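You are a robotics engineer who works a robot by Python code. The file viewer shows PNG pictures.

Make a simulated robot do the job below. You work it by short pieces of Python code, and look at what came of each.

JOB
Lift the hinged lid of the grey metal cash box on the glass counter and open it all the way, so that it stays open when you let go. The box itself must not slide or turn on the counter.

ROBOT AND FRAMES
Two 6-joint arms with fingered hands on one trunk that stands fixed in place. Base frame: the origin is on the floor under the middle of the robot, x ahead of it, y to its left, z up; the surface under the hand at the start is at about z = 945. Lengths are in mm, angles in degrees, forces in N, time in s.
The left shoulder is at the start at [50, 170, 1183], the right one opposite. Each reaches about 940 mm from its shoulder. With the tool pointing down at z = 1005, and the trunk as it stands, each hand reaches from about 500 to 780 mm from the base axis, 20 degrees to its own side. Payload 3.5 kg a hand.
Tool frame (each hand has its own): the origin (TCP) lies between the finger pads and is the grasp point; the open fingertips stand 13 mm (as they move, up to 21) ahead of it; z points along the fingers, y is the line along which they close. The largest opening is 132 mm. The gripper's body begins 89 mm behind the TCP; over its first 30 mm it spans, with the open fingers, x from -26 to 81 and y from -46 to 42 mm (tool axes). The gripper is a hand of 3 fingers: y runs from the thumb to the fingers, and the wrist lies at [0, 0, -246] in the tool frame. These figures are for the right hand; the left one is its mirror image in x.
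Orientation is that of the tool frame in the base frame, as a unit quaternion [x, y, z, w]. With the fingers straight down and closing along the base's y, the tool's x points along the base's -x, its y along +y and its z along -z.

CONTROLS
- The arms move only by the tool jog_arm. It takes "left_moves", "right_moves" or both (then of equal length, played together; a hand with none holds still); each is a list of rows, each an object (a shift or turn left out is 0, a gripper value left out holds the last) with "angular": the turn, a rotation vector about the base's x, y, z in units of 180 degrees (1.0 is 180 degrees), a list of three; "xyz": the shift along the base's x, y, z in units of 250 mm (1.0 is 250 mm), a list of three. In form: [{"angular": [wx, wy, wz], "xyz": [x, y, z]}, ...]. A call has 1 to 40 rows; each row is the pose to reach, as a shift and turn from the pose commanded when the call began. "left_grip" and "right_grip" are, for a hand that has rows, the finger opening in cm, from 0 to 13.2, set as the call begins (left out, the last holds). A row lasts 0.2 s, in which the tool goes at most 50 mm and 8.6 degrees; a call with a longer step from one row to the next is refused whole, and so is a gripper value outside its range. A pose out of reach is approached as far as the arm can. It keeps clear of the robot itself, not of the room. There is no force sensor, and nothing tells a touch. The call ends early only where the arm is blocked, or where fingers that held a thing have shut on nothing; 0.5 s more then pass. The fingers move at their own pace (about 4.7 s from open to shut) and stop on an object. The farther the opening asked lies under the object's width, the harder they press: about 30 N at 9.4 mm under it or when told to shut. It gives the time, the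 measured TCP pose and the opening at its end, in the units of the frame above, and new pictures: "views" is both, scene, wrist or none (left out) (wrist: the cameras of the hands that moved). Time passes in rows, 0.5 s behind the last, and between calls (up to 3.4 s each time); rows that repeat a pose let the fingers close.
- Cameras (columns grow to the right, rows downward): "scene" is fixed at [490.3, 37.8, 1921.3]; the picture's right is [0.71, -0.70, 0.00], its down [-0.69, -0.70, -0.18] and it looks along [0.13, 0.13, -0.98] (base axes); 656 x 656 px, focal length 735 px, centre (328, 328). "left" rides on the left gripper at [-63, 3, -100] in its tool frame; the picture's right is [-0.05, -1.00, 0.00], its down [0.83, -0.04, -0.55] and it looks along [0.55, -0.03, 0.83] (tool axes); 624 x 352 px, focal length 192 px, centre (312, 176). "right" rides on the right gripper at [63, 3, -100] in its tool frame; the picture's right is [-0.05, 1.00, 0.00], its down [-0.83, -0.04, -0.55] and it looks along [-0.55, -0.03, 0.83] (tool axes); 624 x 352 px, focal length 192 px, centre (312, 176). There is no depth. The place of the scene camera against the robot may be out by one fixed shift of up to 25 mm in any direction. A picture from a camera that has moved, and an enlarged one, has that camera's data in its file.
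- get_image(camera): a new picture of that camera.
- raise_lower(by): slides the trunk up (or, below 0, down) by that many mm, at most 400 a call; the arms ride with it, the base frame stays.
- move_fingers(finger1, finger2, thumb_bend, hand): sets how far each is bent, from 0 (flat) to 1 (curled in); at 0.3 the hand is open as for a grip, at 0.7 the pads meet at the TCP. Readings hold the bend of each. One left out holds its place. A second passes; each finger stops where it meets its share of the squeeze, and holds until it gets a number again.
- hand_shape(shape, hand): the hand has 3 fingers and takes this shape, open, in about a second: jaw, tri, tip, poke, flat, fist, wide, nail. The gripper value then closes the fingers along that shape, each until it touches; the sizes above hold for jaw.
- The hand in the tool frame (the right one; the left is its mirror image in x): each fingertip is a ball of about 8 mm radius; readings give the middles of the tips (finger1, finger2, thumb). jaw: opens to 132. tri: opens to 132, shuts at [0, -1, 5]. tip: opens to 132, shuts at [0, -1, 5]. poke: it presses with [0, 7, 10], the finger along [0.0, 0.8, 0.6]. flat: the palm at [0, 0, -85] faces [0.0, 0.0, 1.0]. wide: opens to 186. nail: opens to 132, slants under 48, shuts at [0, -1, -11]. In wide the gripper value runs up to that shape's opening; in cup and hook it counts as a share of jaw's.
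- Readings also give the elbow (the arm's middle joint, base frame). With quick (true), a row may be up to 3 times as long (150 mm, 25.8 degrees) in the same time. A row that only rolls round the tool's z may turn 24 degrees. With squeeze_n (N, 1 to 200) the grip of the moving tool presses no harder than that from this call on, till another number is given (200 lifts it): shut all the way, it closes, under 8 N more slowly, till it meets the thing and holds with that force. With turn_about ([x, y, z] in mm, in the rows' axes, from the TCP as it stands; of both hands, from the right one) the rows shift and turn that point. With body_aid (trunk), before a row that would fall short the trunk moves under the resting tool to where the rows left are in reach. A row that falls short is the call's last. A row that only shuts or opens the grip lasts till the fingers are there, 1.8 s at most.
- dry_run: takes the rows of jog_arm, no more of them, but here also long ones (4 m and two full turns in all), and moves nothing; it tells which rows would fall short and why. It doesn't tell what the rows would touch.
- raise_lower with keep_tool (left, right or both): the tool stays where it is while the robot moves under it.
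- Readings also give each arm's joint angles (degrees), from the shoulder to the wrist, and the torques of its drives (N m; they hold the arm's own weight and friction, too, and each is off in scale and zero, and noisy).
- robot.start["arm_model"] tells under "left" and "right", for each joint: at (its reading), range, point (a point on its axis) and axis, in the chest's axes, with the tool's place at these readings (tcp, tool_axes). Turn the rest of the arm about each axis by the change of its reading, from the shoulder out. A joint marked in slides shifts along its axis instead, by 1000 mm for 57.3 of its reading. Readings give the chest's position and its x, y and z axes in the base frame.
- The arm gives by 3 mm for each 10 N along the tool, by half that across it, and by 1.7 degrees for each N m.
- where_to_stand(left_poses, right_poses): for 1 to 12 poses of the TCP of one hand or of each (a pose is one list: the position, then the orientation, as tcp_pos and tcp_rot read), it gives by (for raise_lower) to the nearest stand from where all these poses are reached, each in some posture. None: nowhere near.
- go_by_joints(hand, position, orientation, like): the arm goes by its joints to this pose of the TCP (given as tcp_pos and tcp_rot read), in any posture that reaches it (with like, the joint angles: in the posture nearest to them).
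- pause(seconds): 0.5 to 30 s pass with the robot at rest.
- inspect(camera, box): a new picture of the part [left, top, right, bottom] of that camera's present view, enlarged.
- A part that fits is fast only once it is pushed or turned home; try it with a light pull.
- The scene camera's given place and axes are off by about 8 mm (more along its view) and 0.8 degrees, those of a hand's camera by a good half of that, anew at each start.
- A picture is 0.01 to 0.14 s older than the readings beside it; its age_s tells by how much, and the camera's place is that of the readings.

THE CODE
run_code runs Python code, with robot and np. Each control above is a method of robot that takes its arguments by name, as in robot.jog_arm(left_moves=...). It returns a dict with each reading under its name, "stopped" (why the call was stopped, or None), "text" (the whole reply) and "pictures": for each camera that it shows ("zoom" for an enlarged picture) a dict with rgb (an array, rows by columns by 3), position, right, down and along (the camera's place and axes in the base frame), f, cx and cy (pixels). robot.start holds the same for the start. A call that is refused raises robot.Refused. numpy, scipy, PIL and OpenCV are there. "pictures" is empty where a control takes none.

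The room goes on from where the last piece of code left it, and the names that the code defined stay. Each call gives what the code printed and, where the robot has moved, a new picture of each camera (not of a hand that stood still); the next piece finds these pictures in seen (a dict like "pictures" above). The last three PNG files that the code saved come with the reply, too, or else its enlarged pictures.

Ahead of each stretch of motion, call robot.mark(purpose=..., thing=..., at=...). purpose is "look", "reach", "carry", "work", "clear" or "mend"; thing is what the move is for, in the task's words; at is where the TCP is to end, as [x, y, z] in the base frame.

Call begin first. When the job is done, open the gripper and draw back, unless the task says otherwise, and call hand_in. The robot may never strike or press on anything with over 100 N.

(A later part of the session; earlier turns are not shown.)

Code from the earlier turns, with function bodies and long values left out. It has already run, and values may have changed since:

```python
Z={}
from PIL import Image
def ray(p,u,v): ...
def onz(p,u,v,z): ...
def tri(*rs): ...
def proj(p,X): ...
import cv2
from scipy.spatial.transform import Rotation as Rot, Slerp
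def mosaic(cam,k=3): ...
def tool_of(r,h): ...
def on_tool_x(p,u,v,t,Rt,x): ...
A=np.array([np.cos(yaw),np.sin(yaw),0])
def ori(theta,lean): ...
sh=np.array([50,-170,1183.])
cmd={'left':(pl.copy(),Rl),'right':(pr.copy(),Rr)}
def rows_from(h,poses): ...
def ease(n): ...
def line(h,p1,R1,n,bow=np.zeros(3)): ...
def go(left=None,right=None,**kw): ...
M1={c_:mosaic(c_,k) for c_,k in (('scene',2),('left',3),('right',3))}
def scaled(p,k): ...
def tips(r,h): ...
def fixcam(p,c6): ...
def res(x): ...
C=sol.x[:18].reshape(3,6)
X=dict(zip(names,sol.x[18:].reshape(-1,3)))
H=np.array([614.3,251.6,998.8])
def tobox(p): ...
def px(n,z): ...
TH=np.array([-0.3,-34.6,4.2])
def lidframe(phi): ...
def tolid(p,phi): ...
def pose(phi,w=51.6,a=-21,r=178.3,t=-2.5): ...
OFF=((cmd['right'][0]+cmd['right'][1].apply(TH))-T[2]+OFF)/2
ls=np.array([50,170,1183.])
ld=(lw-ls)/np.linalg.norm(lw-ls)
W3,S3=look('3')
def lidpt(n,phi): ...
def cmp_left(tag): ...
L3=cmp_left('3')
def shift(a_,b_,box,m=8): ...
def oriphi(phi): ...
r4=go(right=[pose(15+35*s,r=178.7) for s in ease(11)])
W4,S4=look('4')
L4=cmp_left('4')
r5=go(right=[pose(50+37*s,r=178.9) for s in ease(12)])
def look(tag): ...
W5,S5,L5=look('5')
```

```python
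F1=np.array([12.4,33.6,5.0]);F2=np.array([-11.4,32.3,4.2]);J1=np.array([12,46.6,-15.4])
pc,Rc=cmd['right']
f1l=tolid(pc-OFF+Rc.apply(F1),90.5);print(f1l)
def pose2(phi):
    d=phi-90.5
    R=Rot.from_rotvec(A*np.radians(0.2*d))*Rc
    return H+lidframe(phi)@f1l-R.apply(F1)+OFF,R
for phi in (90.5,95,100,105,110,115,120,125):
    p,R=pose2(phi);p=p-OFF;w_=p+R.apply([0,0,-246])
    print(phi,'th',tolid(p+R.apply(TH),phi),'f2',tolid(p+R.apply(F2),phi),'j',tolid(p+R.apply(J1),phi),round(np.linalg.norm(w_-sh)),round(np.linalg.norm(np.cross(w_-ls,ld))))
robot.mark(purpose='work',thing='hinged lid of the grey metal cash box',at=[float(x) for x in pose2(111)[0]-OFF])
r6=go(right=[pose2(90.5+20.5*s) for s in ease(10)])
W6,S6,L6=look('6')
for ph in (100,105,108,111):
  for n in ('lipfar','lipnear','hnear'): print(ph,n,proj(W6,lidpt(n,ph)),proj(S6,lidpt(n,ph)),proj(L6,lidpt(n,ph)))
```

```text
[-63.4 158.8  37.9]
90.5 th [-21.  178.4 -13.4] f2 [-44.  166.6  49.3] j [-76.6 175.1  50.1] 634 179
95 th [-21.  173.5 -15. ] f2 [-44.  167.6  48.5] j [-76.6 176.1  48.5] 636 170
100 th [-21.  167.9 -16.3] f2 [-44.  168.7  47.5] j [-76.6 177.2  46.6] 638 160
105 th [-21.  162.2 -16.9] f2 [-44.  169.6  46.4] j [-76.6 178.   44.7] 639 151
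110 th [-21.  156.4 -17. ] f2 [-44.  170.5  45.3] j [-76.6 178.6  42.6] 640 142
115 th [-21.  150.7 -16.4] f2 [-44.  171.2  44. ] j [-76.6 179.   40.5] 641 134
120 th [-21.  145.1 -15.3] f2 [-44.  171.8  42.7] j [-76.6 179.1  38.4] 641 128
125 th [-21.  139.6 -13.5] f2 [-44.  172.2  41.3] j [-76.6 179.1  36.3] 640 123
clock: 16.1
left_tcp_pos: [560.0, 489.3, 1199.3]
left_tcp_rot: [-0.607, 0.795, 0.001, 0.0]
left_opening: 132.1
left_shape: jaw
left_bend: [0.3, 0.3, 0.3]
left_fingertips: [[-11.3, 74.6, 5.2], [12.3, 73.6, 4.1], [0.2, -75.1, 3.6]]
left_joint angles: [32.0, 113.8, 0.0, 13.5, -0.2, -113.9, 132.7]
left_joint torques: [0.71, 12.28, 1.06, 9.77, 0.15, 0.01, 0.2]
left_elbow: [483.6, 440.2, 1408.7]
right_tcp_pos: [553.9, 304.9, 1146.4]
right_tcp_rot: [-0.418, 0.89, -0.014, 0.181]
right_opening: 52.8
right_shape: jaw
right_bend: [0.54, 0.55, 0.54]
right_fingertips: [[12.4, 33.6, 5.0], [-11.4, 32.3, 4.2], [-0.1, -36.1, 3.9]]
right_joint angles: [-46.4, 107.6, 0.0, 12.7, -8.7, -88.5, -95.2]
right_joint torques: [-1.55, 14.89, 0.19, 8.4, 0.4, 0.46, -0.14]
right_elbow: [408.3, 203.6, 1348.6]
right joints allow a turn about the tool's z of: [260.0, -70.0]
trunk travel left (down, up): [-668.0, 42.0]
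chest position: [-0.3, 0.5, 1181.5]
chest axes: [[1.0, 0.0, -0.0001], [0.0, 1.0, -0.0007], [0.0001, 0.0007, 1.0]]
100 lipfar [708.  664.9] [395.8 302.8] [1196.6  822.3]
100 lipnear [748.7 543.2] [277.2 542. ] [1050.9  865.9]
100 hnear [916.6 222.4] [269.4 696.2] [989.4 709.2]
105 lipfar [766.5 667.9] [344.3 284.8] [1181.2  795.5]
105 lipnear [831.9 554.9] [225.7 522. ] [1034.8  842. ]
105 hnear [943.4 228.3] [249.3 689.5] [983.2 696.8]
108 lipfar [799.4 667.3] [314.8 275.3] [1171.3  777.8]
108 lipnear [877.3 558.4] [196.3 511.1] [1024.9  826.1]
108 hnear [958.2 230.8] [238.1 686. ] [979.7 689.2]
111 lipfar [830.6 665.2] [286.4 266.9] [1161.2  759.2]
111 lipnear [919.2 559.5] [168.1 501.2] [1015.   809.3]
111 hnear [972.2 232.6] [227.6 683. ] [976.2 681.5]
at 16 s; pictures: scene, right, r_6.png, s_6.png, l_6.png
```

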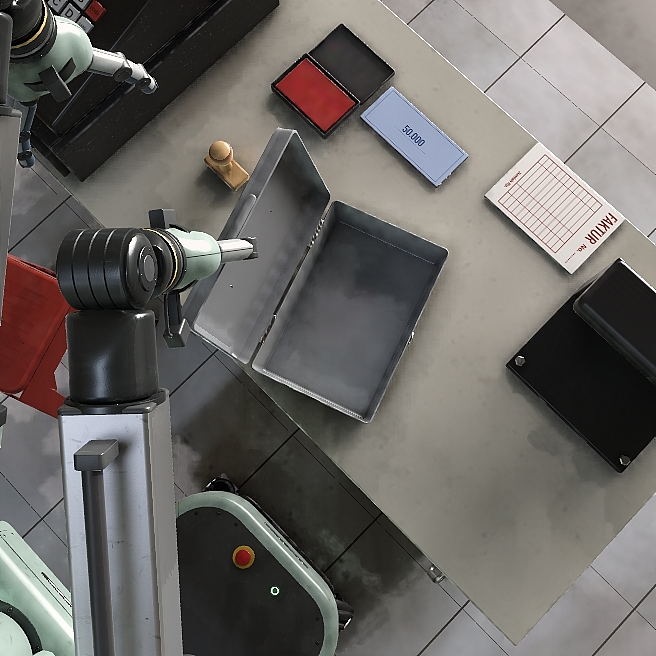

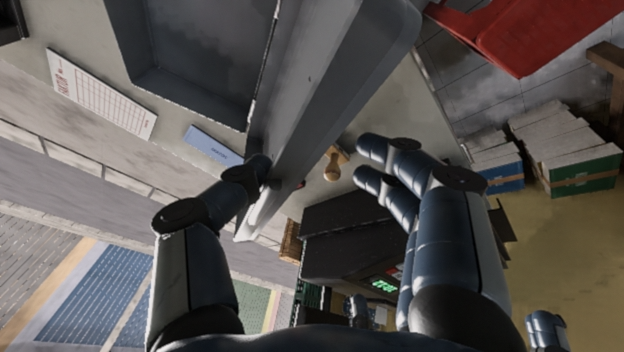

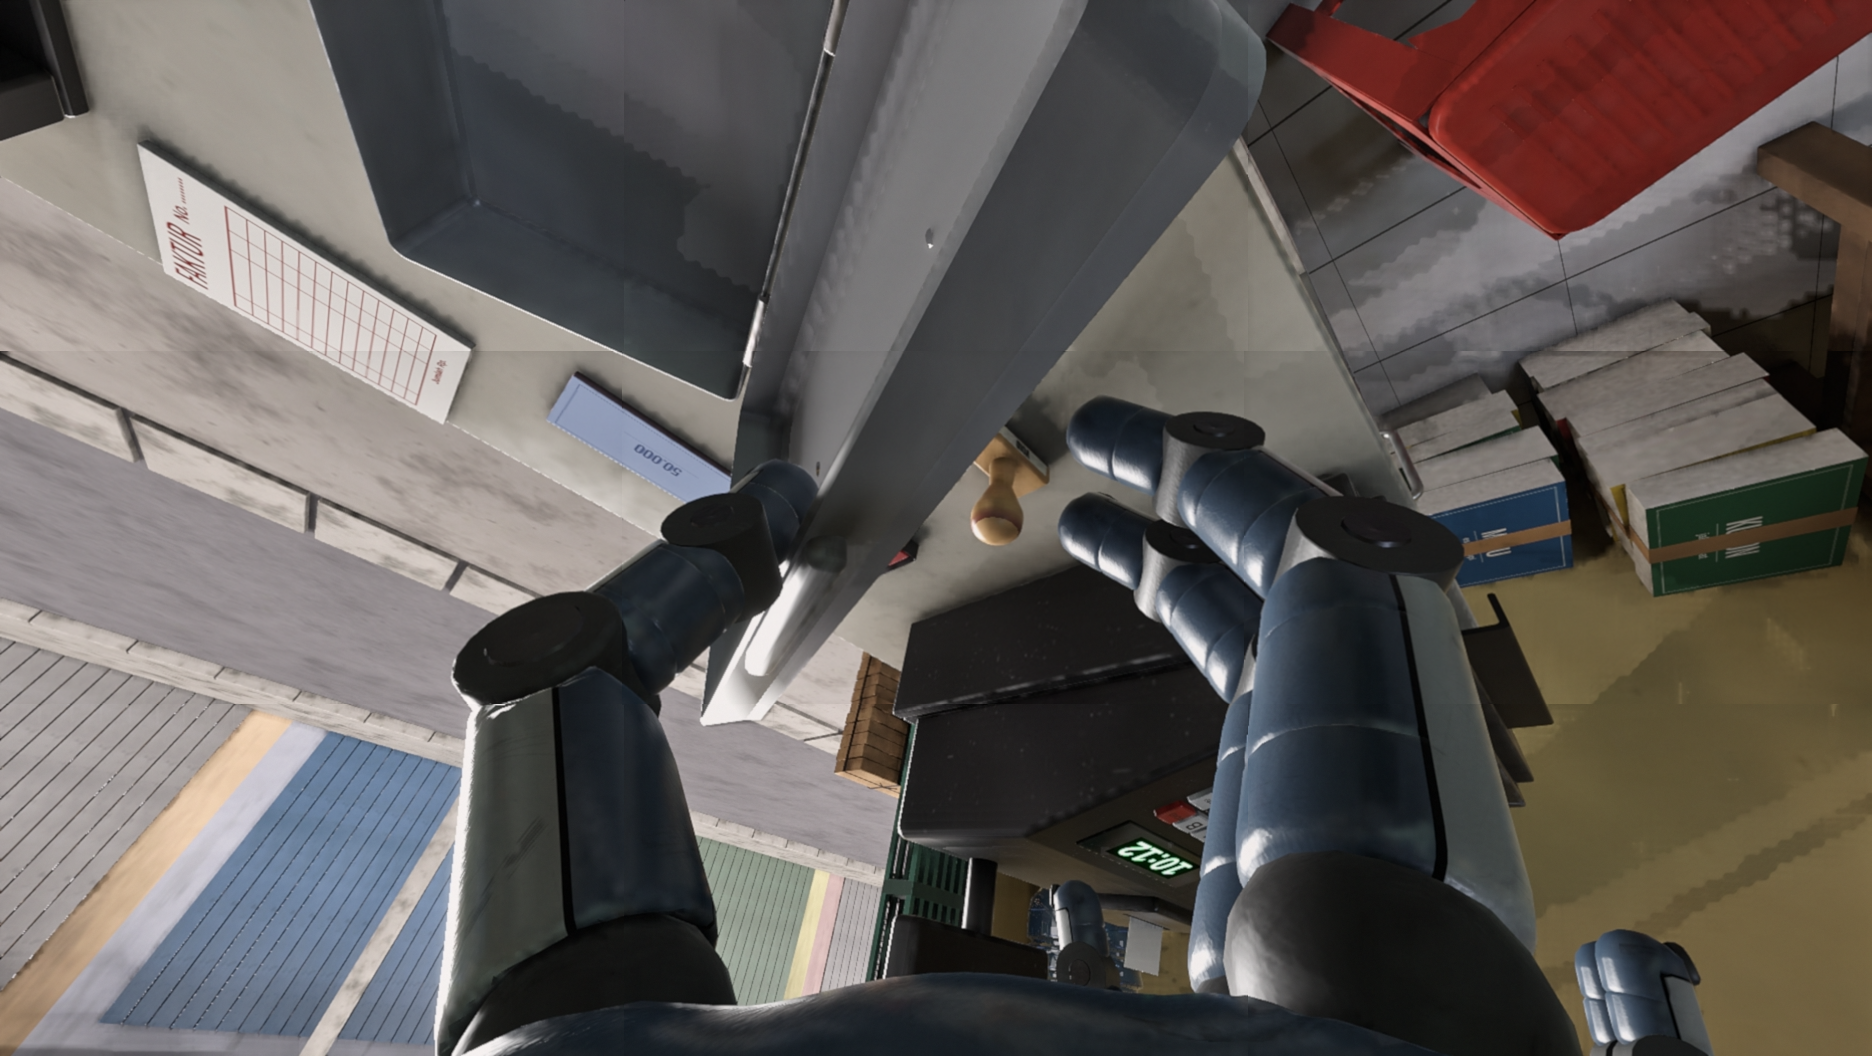

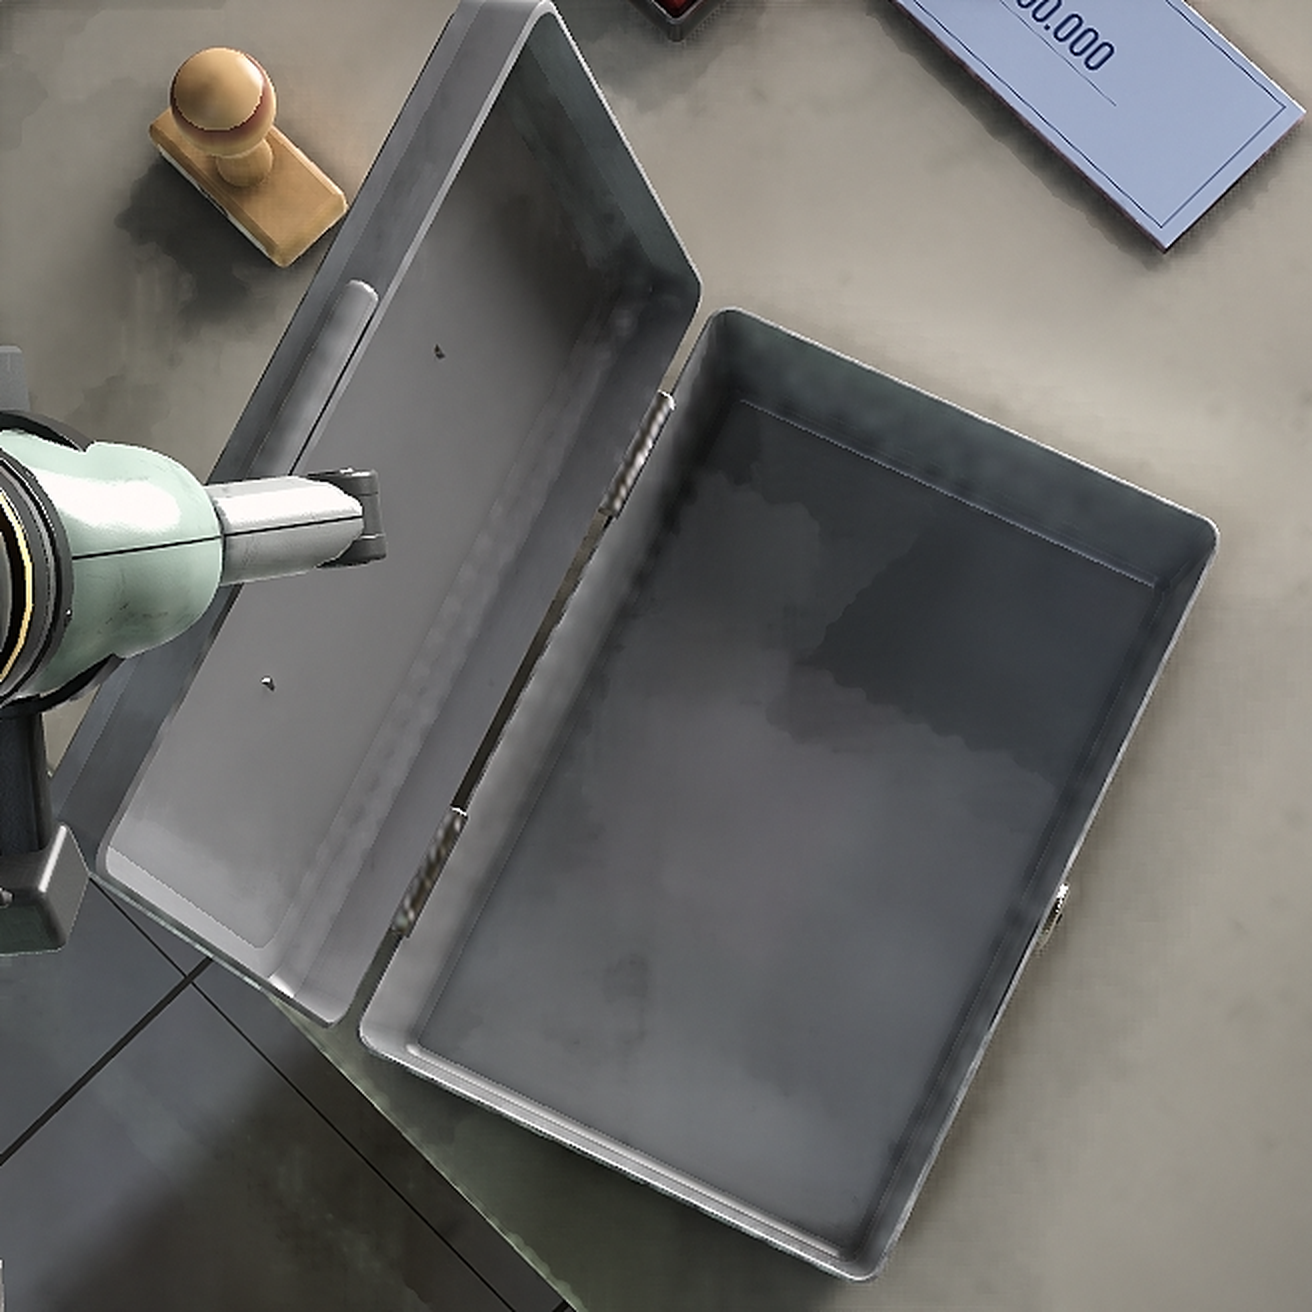

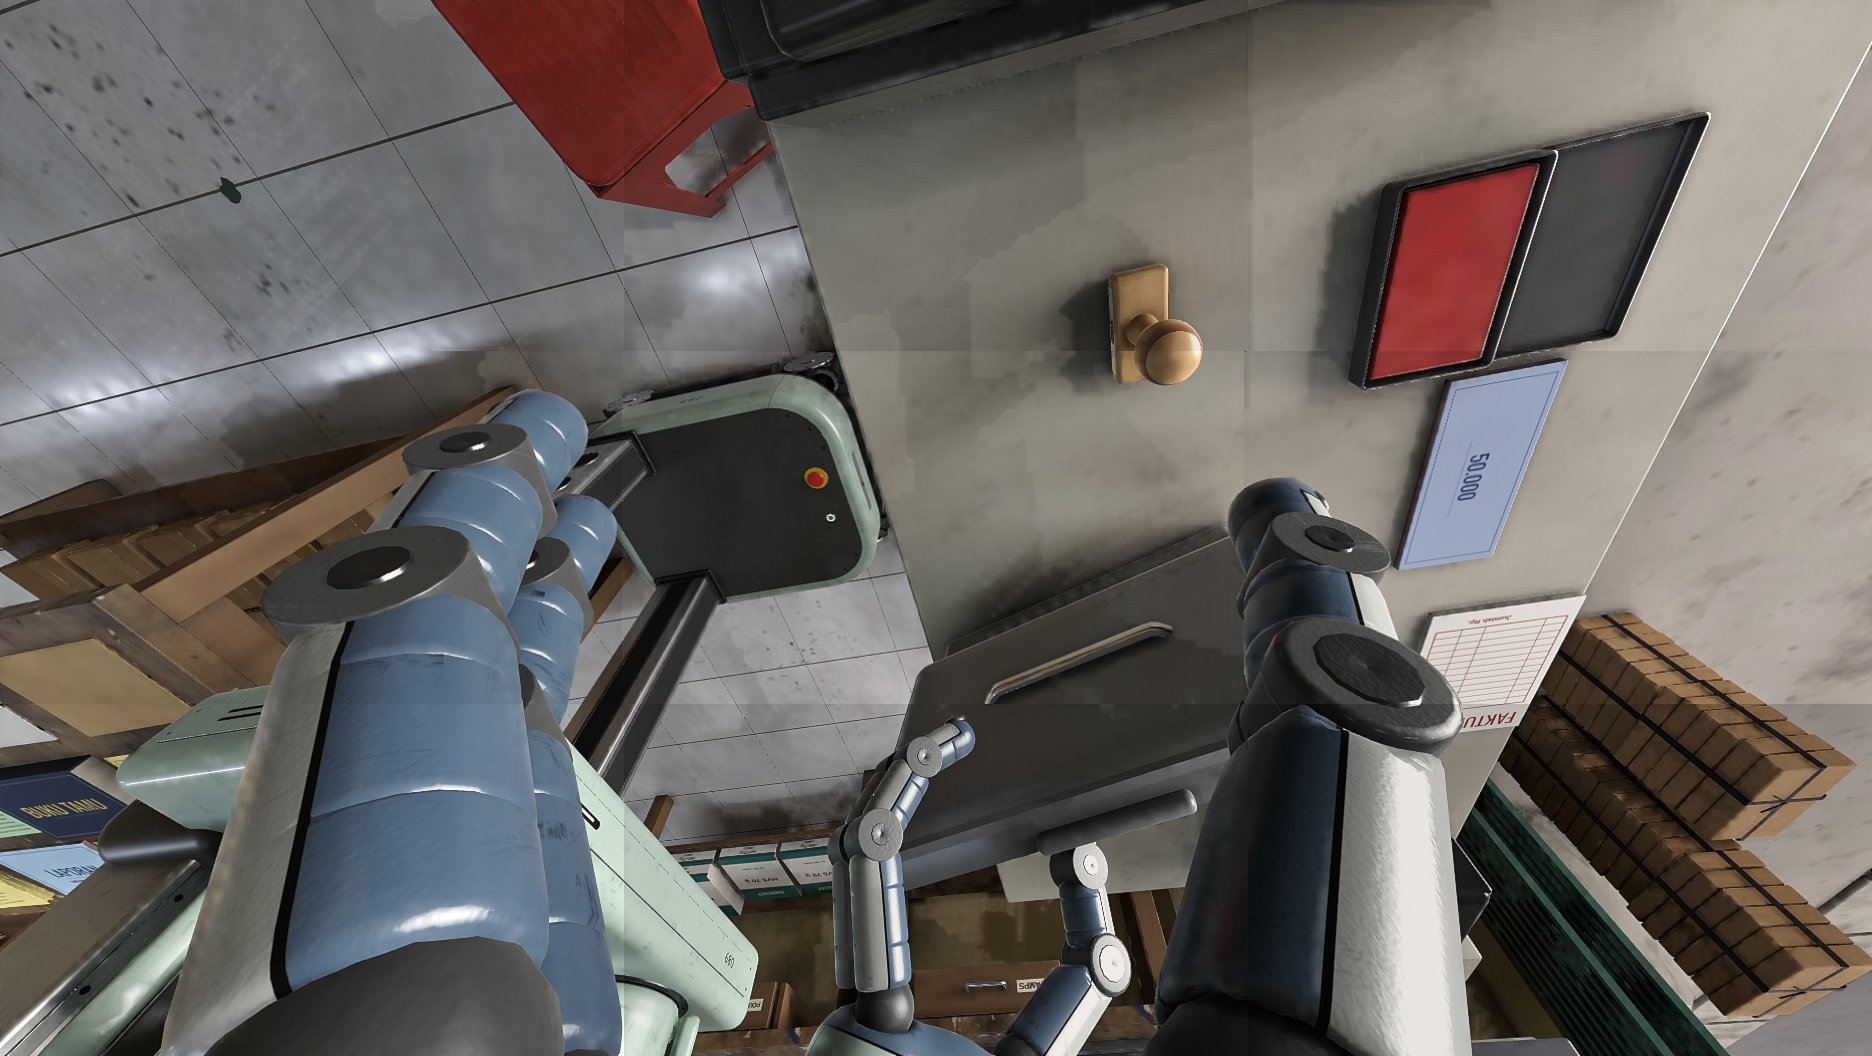

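```python
pc,Rc=cmd['right'];Lf=lidframe(104)
path=[(0,-3),(0,-7),(1,-10),(4,-12),(11,-13),(23,-14),(39,-17),(57,-25),(75,-39),(91,-56),(103,-73),(111,-86),(114,-93),(115,-95)]
PO=[(pc+Lf@np.array([0,dr,dt]),Rc) for dr,dt in path]
dr_=robot.dry_run(right_moves=rows_from('right',PO))['text'];print(dr_)
if dr_.startswith('every row'):
    robot.mark(purpose='clear',thing='hinged lid of the grey metal cash box',at=[float(x) for x in PO[-1][0]-OFF])
    r7=go(right=PO,right_grip=13.2)
    W7,S7,L7=look('7')
    for nm,bx in (('front far corner',(1150,480,1250,580)),('front near corner',(810,1210,910,1295)),('rear near corner',(345,1010,420,1080))):
        print(nm,shift(S5['rgb'],S7['rgb'],bx))
    print('lid handle',shift(L6['rgb'],L7['rgb'],(985,615,1180,705)))
```

```text
every row is in reach
right fingertips at the last pose, as now bent (base frame): [[546.0, 258.0, 1268.0], [560.0, 276.0, 1276.0], [604.0, 222.0, 1285.0]]
clock: 19.4
left_tcp_pos: [560.0, 489.4, 1199.3]
left_tcp_rot: [-0.607, 0.795, 0.001, 0.0]
left_opening: 132.1
left_shape: jaw
left_bend: [0.3, 0.3, 0.3]
left_fingertips: [[-11.3, 74.6, 5.2], [12.3, 73.6, 4.1], [0.2, -75.1, 3.6]]
left_joint angles: [32.0, 113.8, 0.0, 13.5, -0.2, -113.9, 132.7]
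left_joint torques: [0.57, 12.28, 1.12, 10.21, 0.13, 0.03, 0.18]
left_elbow: [483.6, 440.2, 1408.7]
right_tcp_pos: [576.9, 245.3, 1282.3]
right_tcp_rot: [-0.419, 0.89, -0.012, 0.181]
right_opening: 131.4
right_shape: jaw
right_bend: [0.3, 0.3, 0.3]
right_fingertips: [[12.3, 73.8, 5.0], [-12.1, 74.0, 4.9], [0.3, -74.8, 4.2]]
right_joint angles: [-40.7, 119.5, 0.0, 14.4, -6.9, -99.5, -102.1]
right_joint torques: [-0.07, 15.19, 0.35, 12.29, 0.04, 0.28, -0.12]
right_elbow: [427.5, 155.2, 1463.5]
right joints allow a turn about the tool's z of: [270.0, -70.0]
trunk travel left (down, up): [-668.0, 42.0]
chest position: [-0.4, 0.7, 1181.5]
chest axes: [[1.0, 0.0, -0.0001], [0.0, 1.0, -0.0008], [0.0001, 0.0008, 1.0]]
Traceback (most recent call last):
  File "code18", line 11, in <module>
    print(nm,shift(S5['rgb'],S7['rgb'],bx))
             ~~~~~^^^^^^^^^^^^^^^^^^^^^^^^
  File "code14", line 13, in shift
    res_=cv2.matchTemplate(g(b_)[t-m:bt+m,l-m:r+m],g(a_)[t:bt,l:r],cv2.TM_CCOEFF_NORMED)
cv2.error: OpenCV(4.12.0) /io/opencv/modules/imgproc/src/templmatch.cpp:587: error: (-215:Assertion failed) corr.rows <= img.rows + templ.rows - 1 && corr.cols <= img.cols + templ.cols - 1 in function 'crossCorr'
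at 19 s; pictures: scene, right, r_7.png, s_7.png, l_7.png
```

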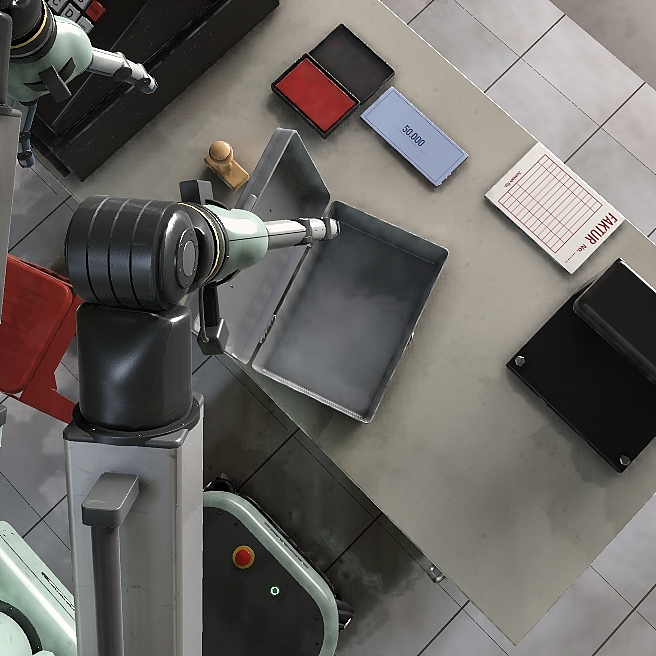

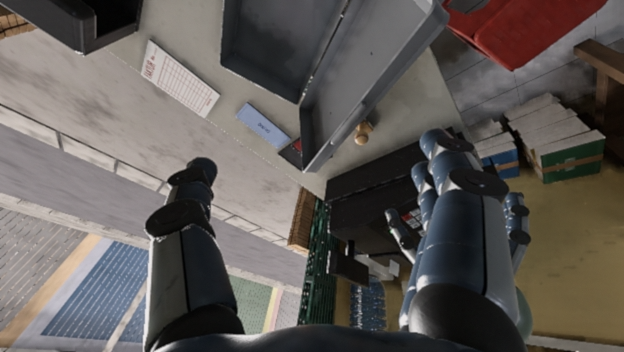

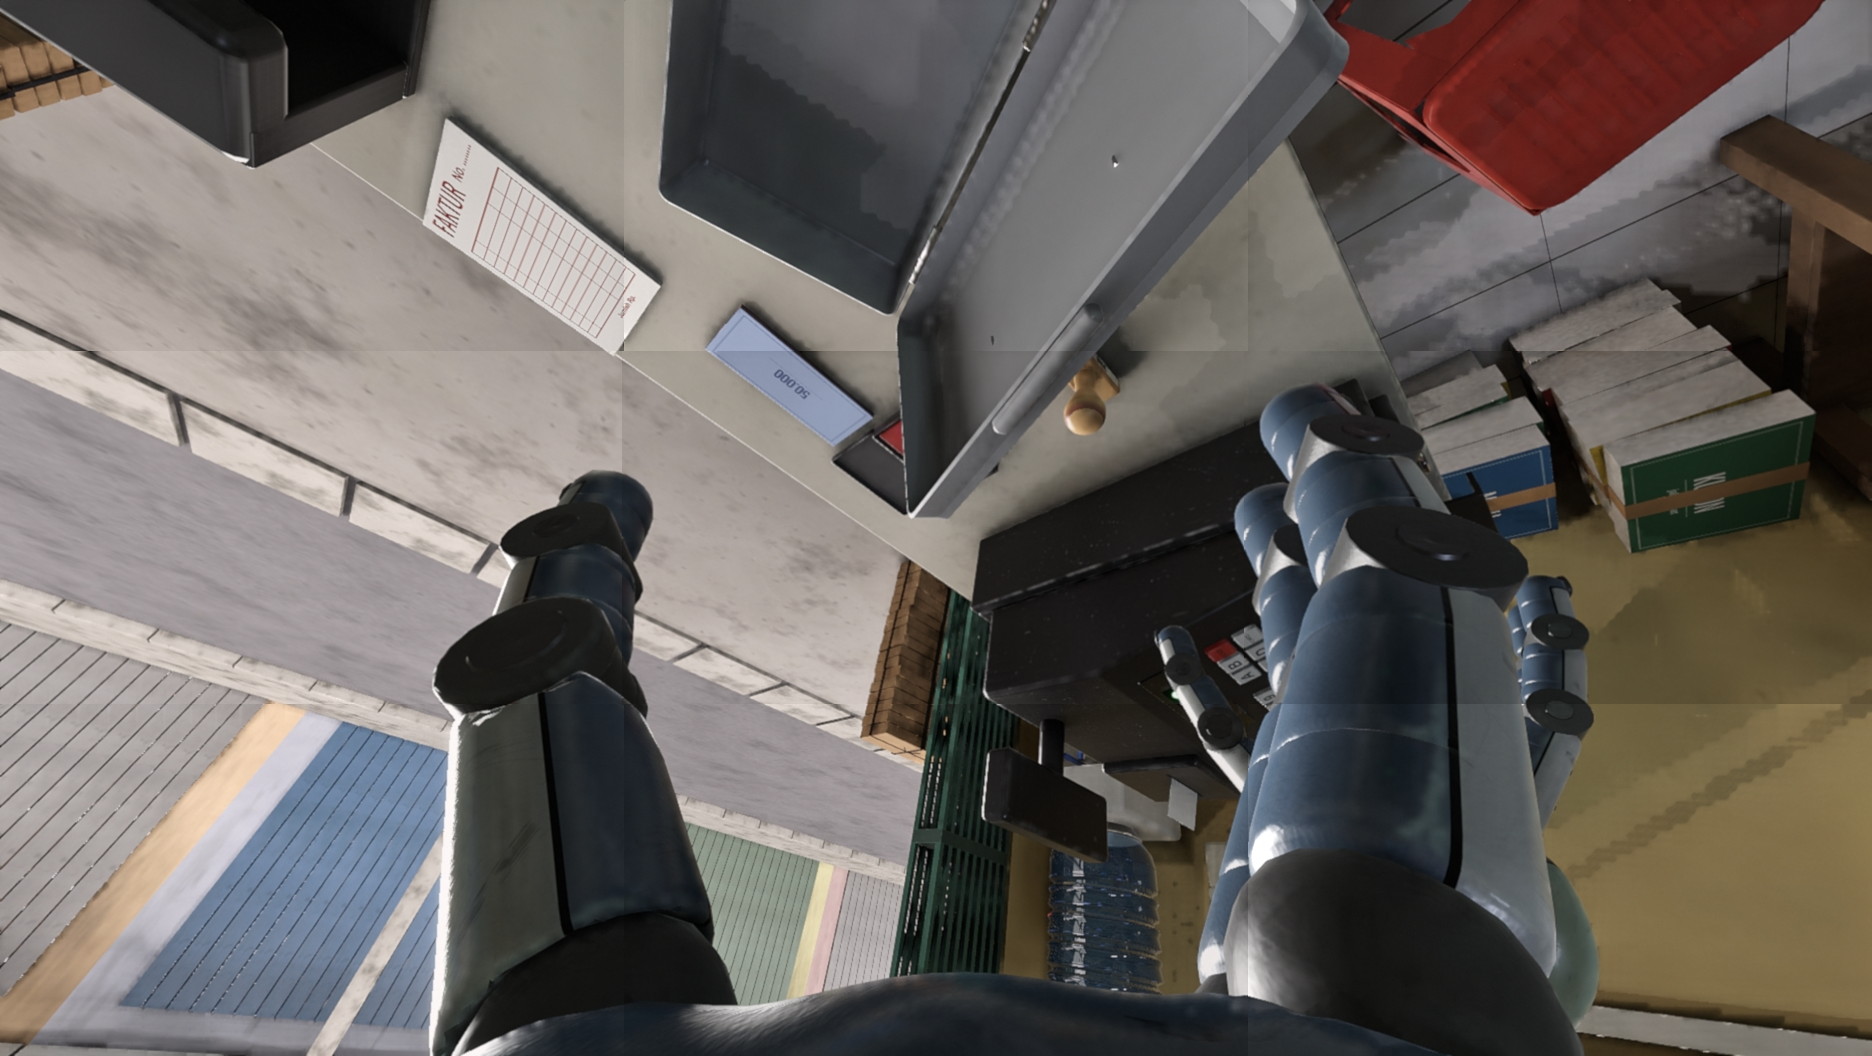

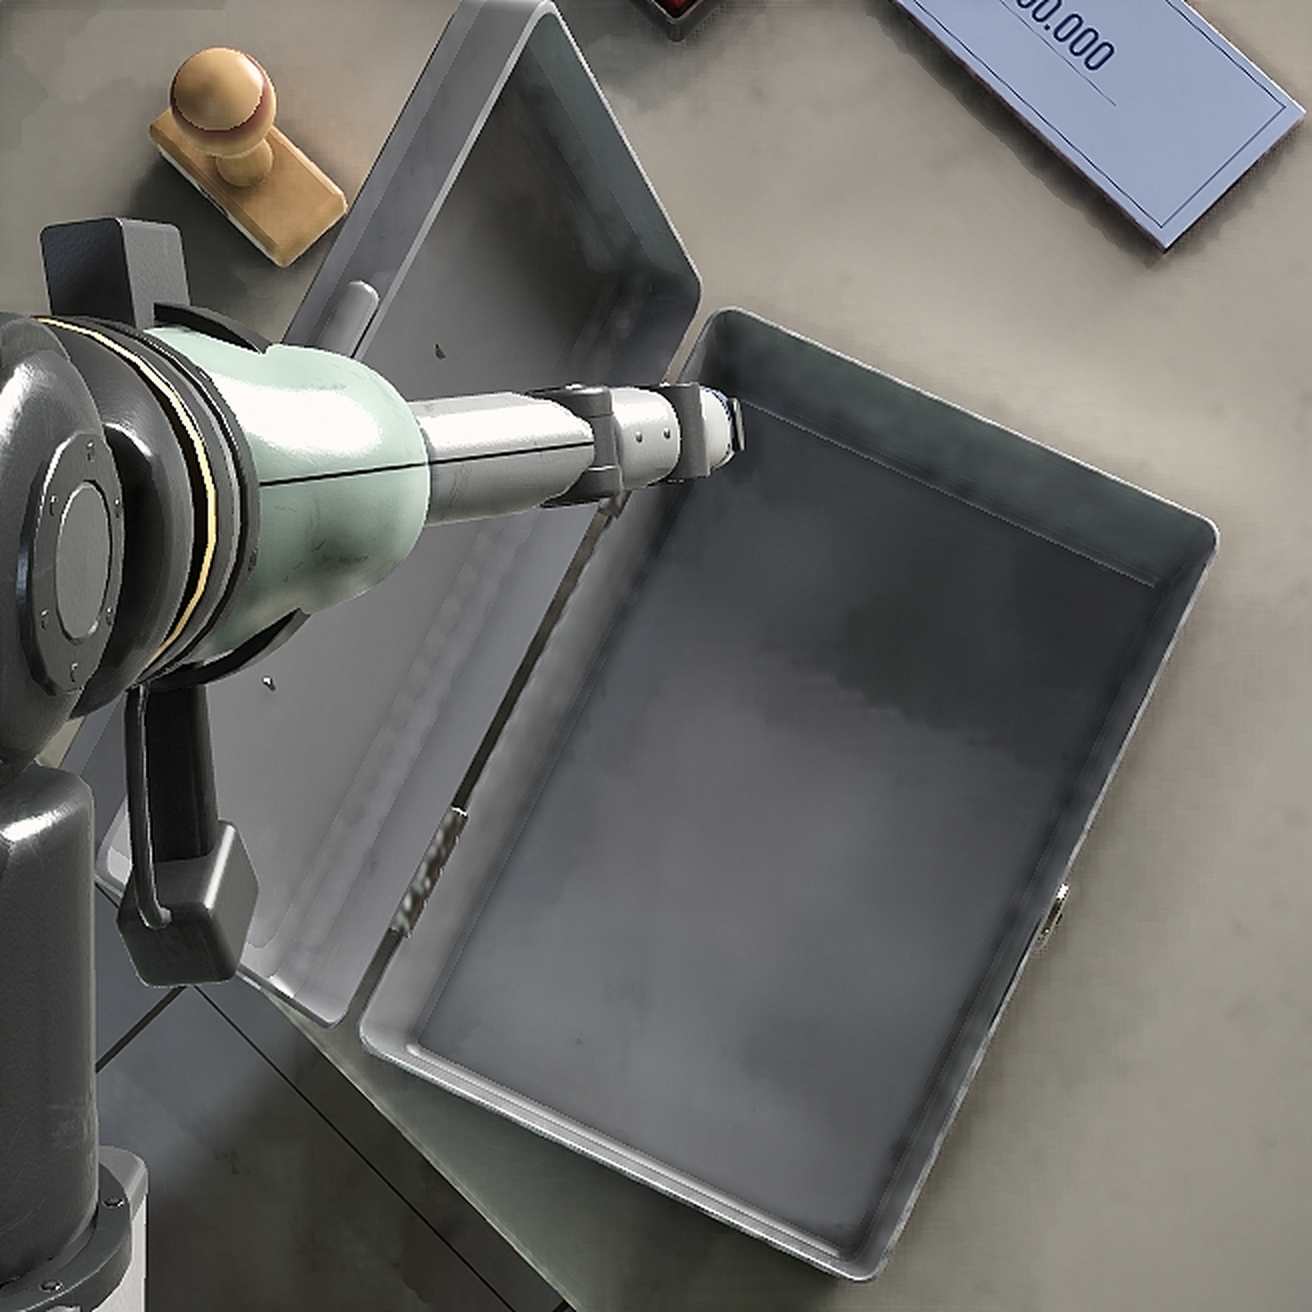

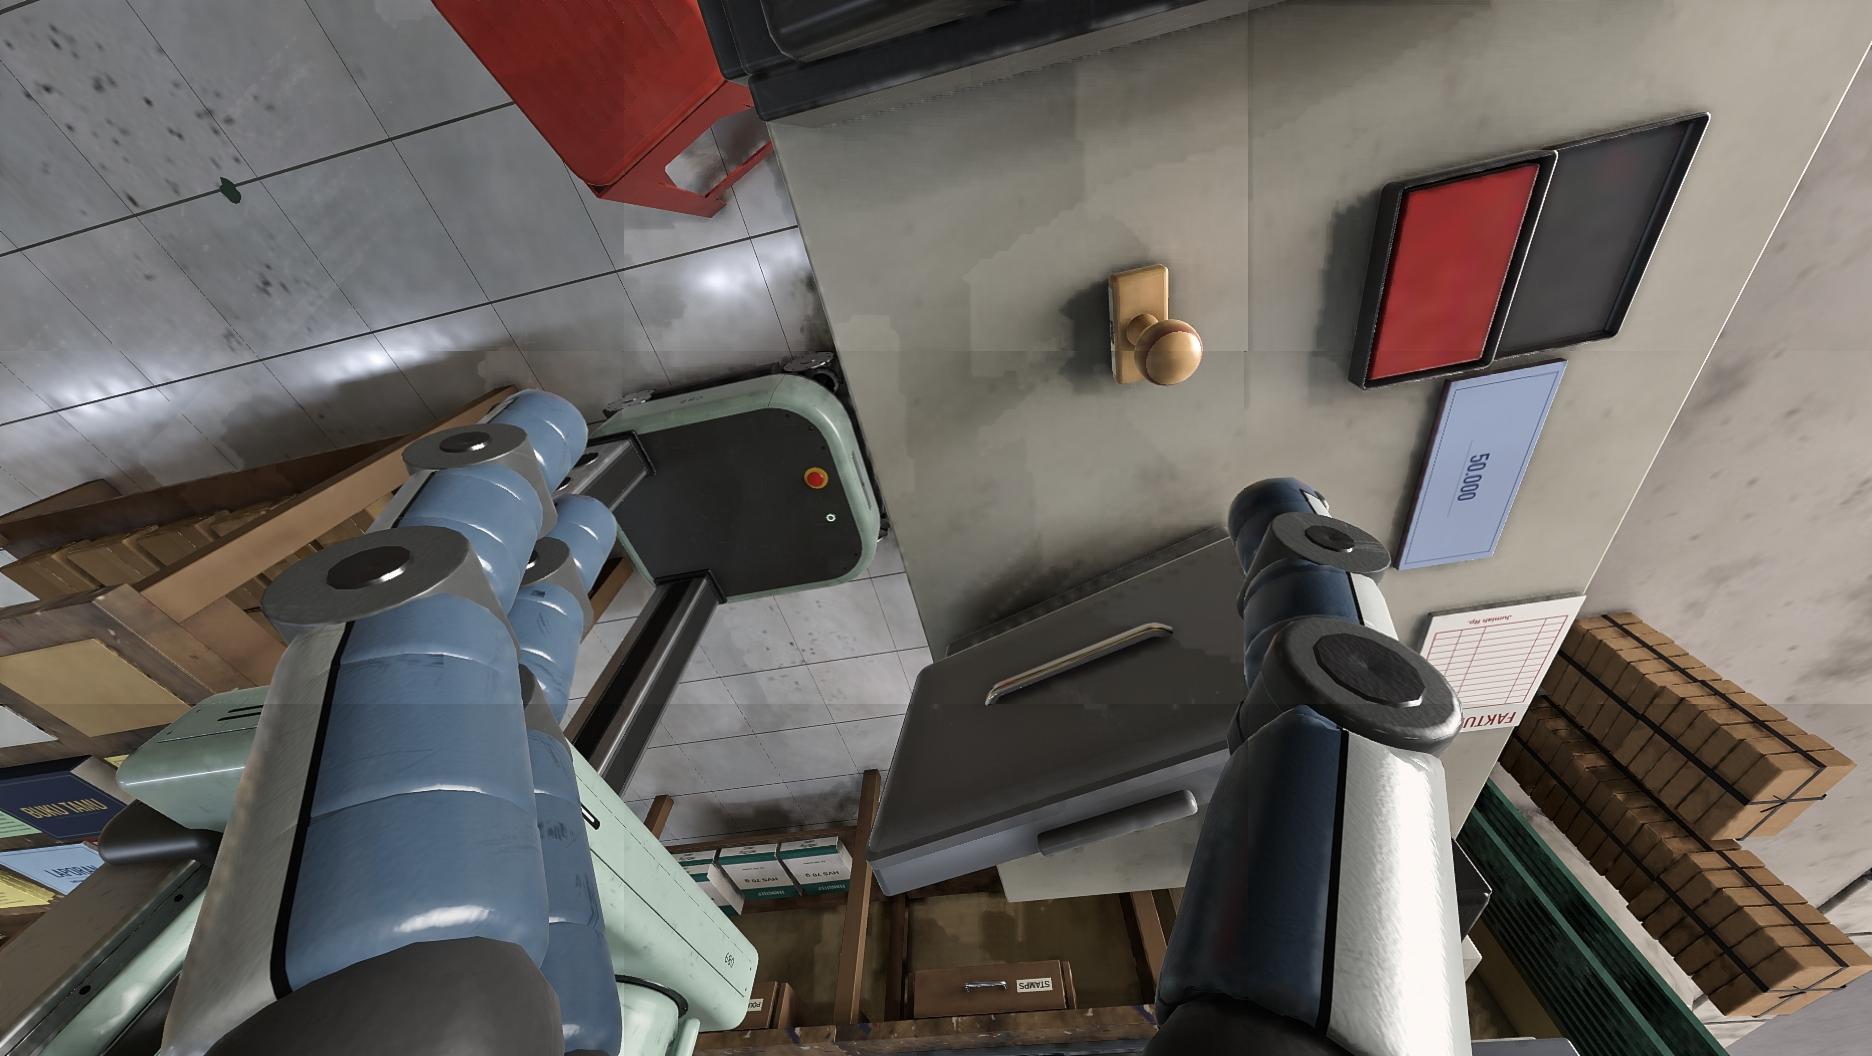

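```python
e=robot.inspect(camera='scene',box=[235,185,475,425])['pictures']['zoom']
Image.blend(Image.fromarray(Z['s2']['rgb']),Image.fromarray(e['rgb']),0.5).resize((1312,1312),Image.LANCZOS).save('blend.png')
for nm,bx in (('front far corner',(560,175,600,230)),('front near corner',(335,625,395,647))):
    print(nm,shift(Z['s2']['rgb'],e['rgb'],bx),'px at 0.47 mm/px')
print('hinge end now',tobox(onz(S7,460,811,999)),'before',tobox(X['h1b']))
print('front edge now',tobox(onz(S7,1218,545,999)),tobox(onz(S7,883,1268,999)))
print('lid since release',shift(L6['rgb'],L7['rgb'],(985,615,1180,705)))
```

```text
front far corner (array([-3.3,  8.4]), 0.72) px at 0.47 mm/px
front near corner (array([ 2.8, -8.3]), 0.71) px at 0.47 mm/px
hinge end now [-50.2  -2.    0.2] before [-50.5   0.2  -0.5]
front edge now [ 117.3 -169.9    0.2] [-118.1 -169.4    0.2]
lid since release (array([-0.2,  0.6]), 0.99)
at 19 s; pictures: blend.png
```

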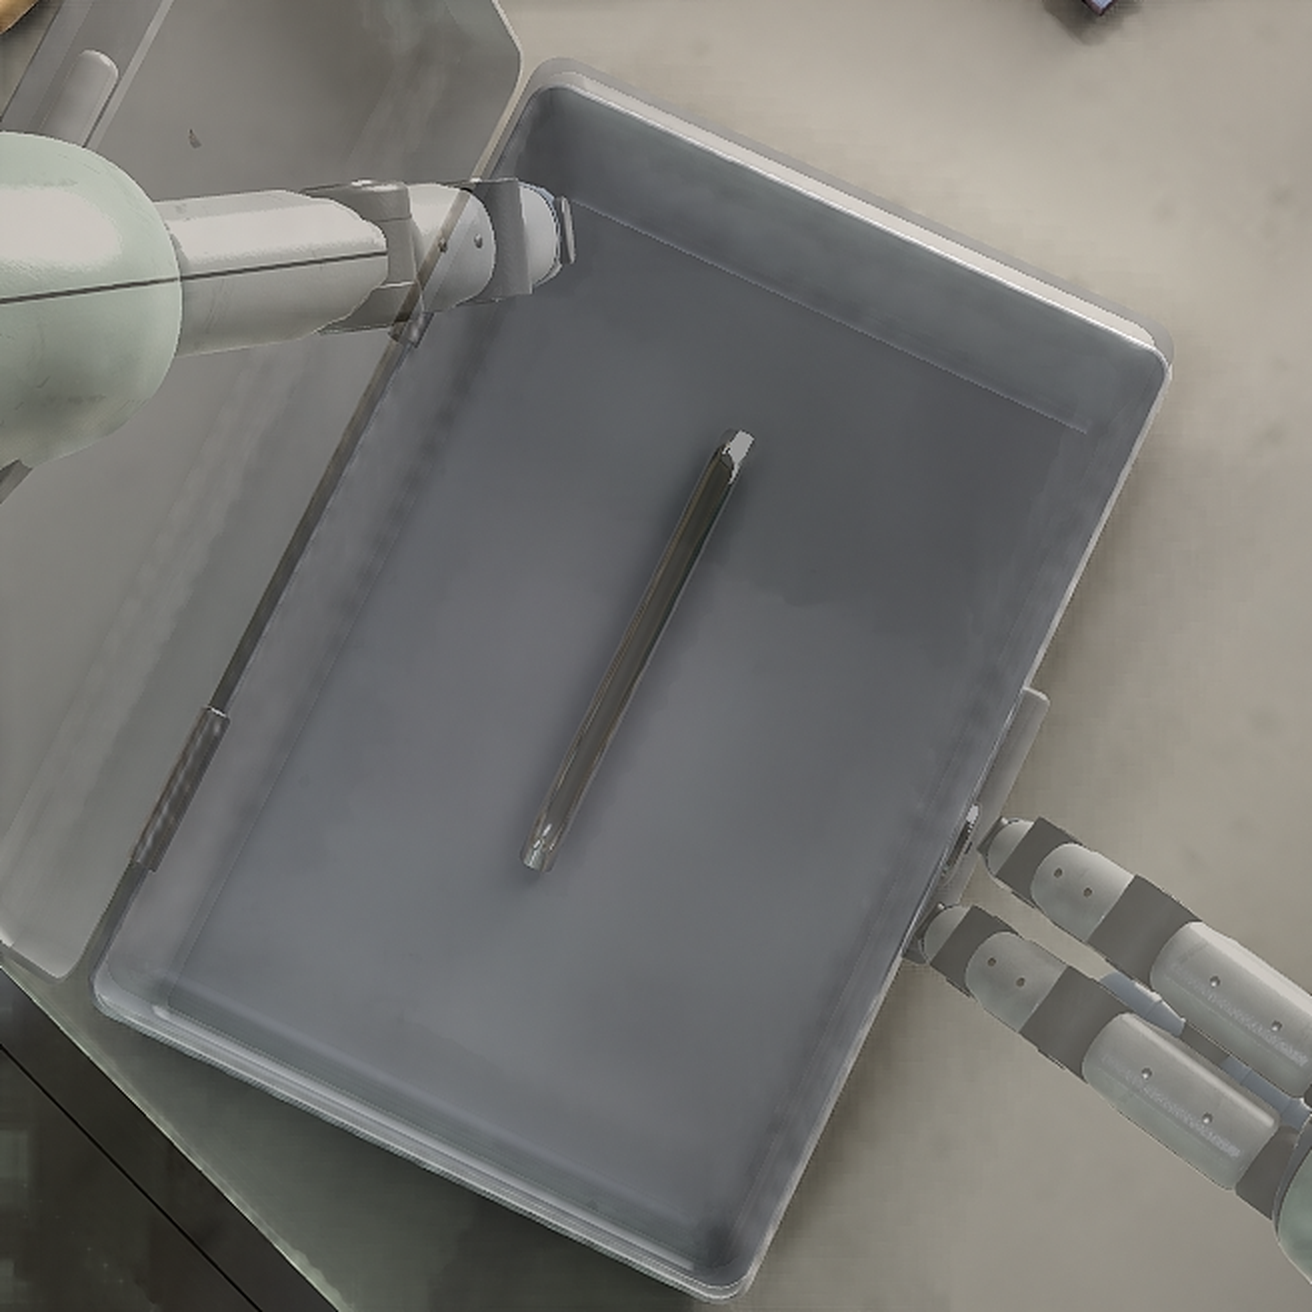

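Request:
hand_in()

```text
Handed in.
```

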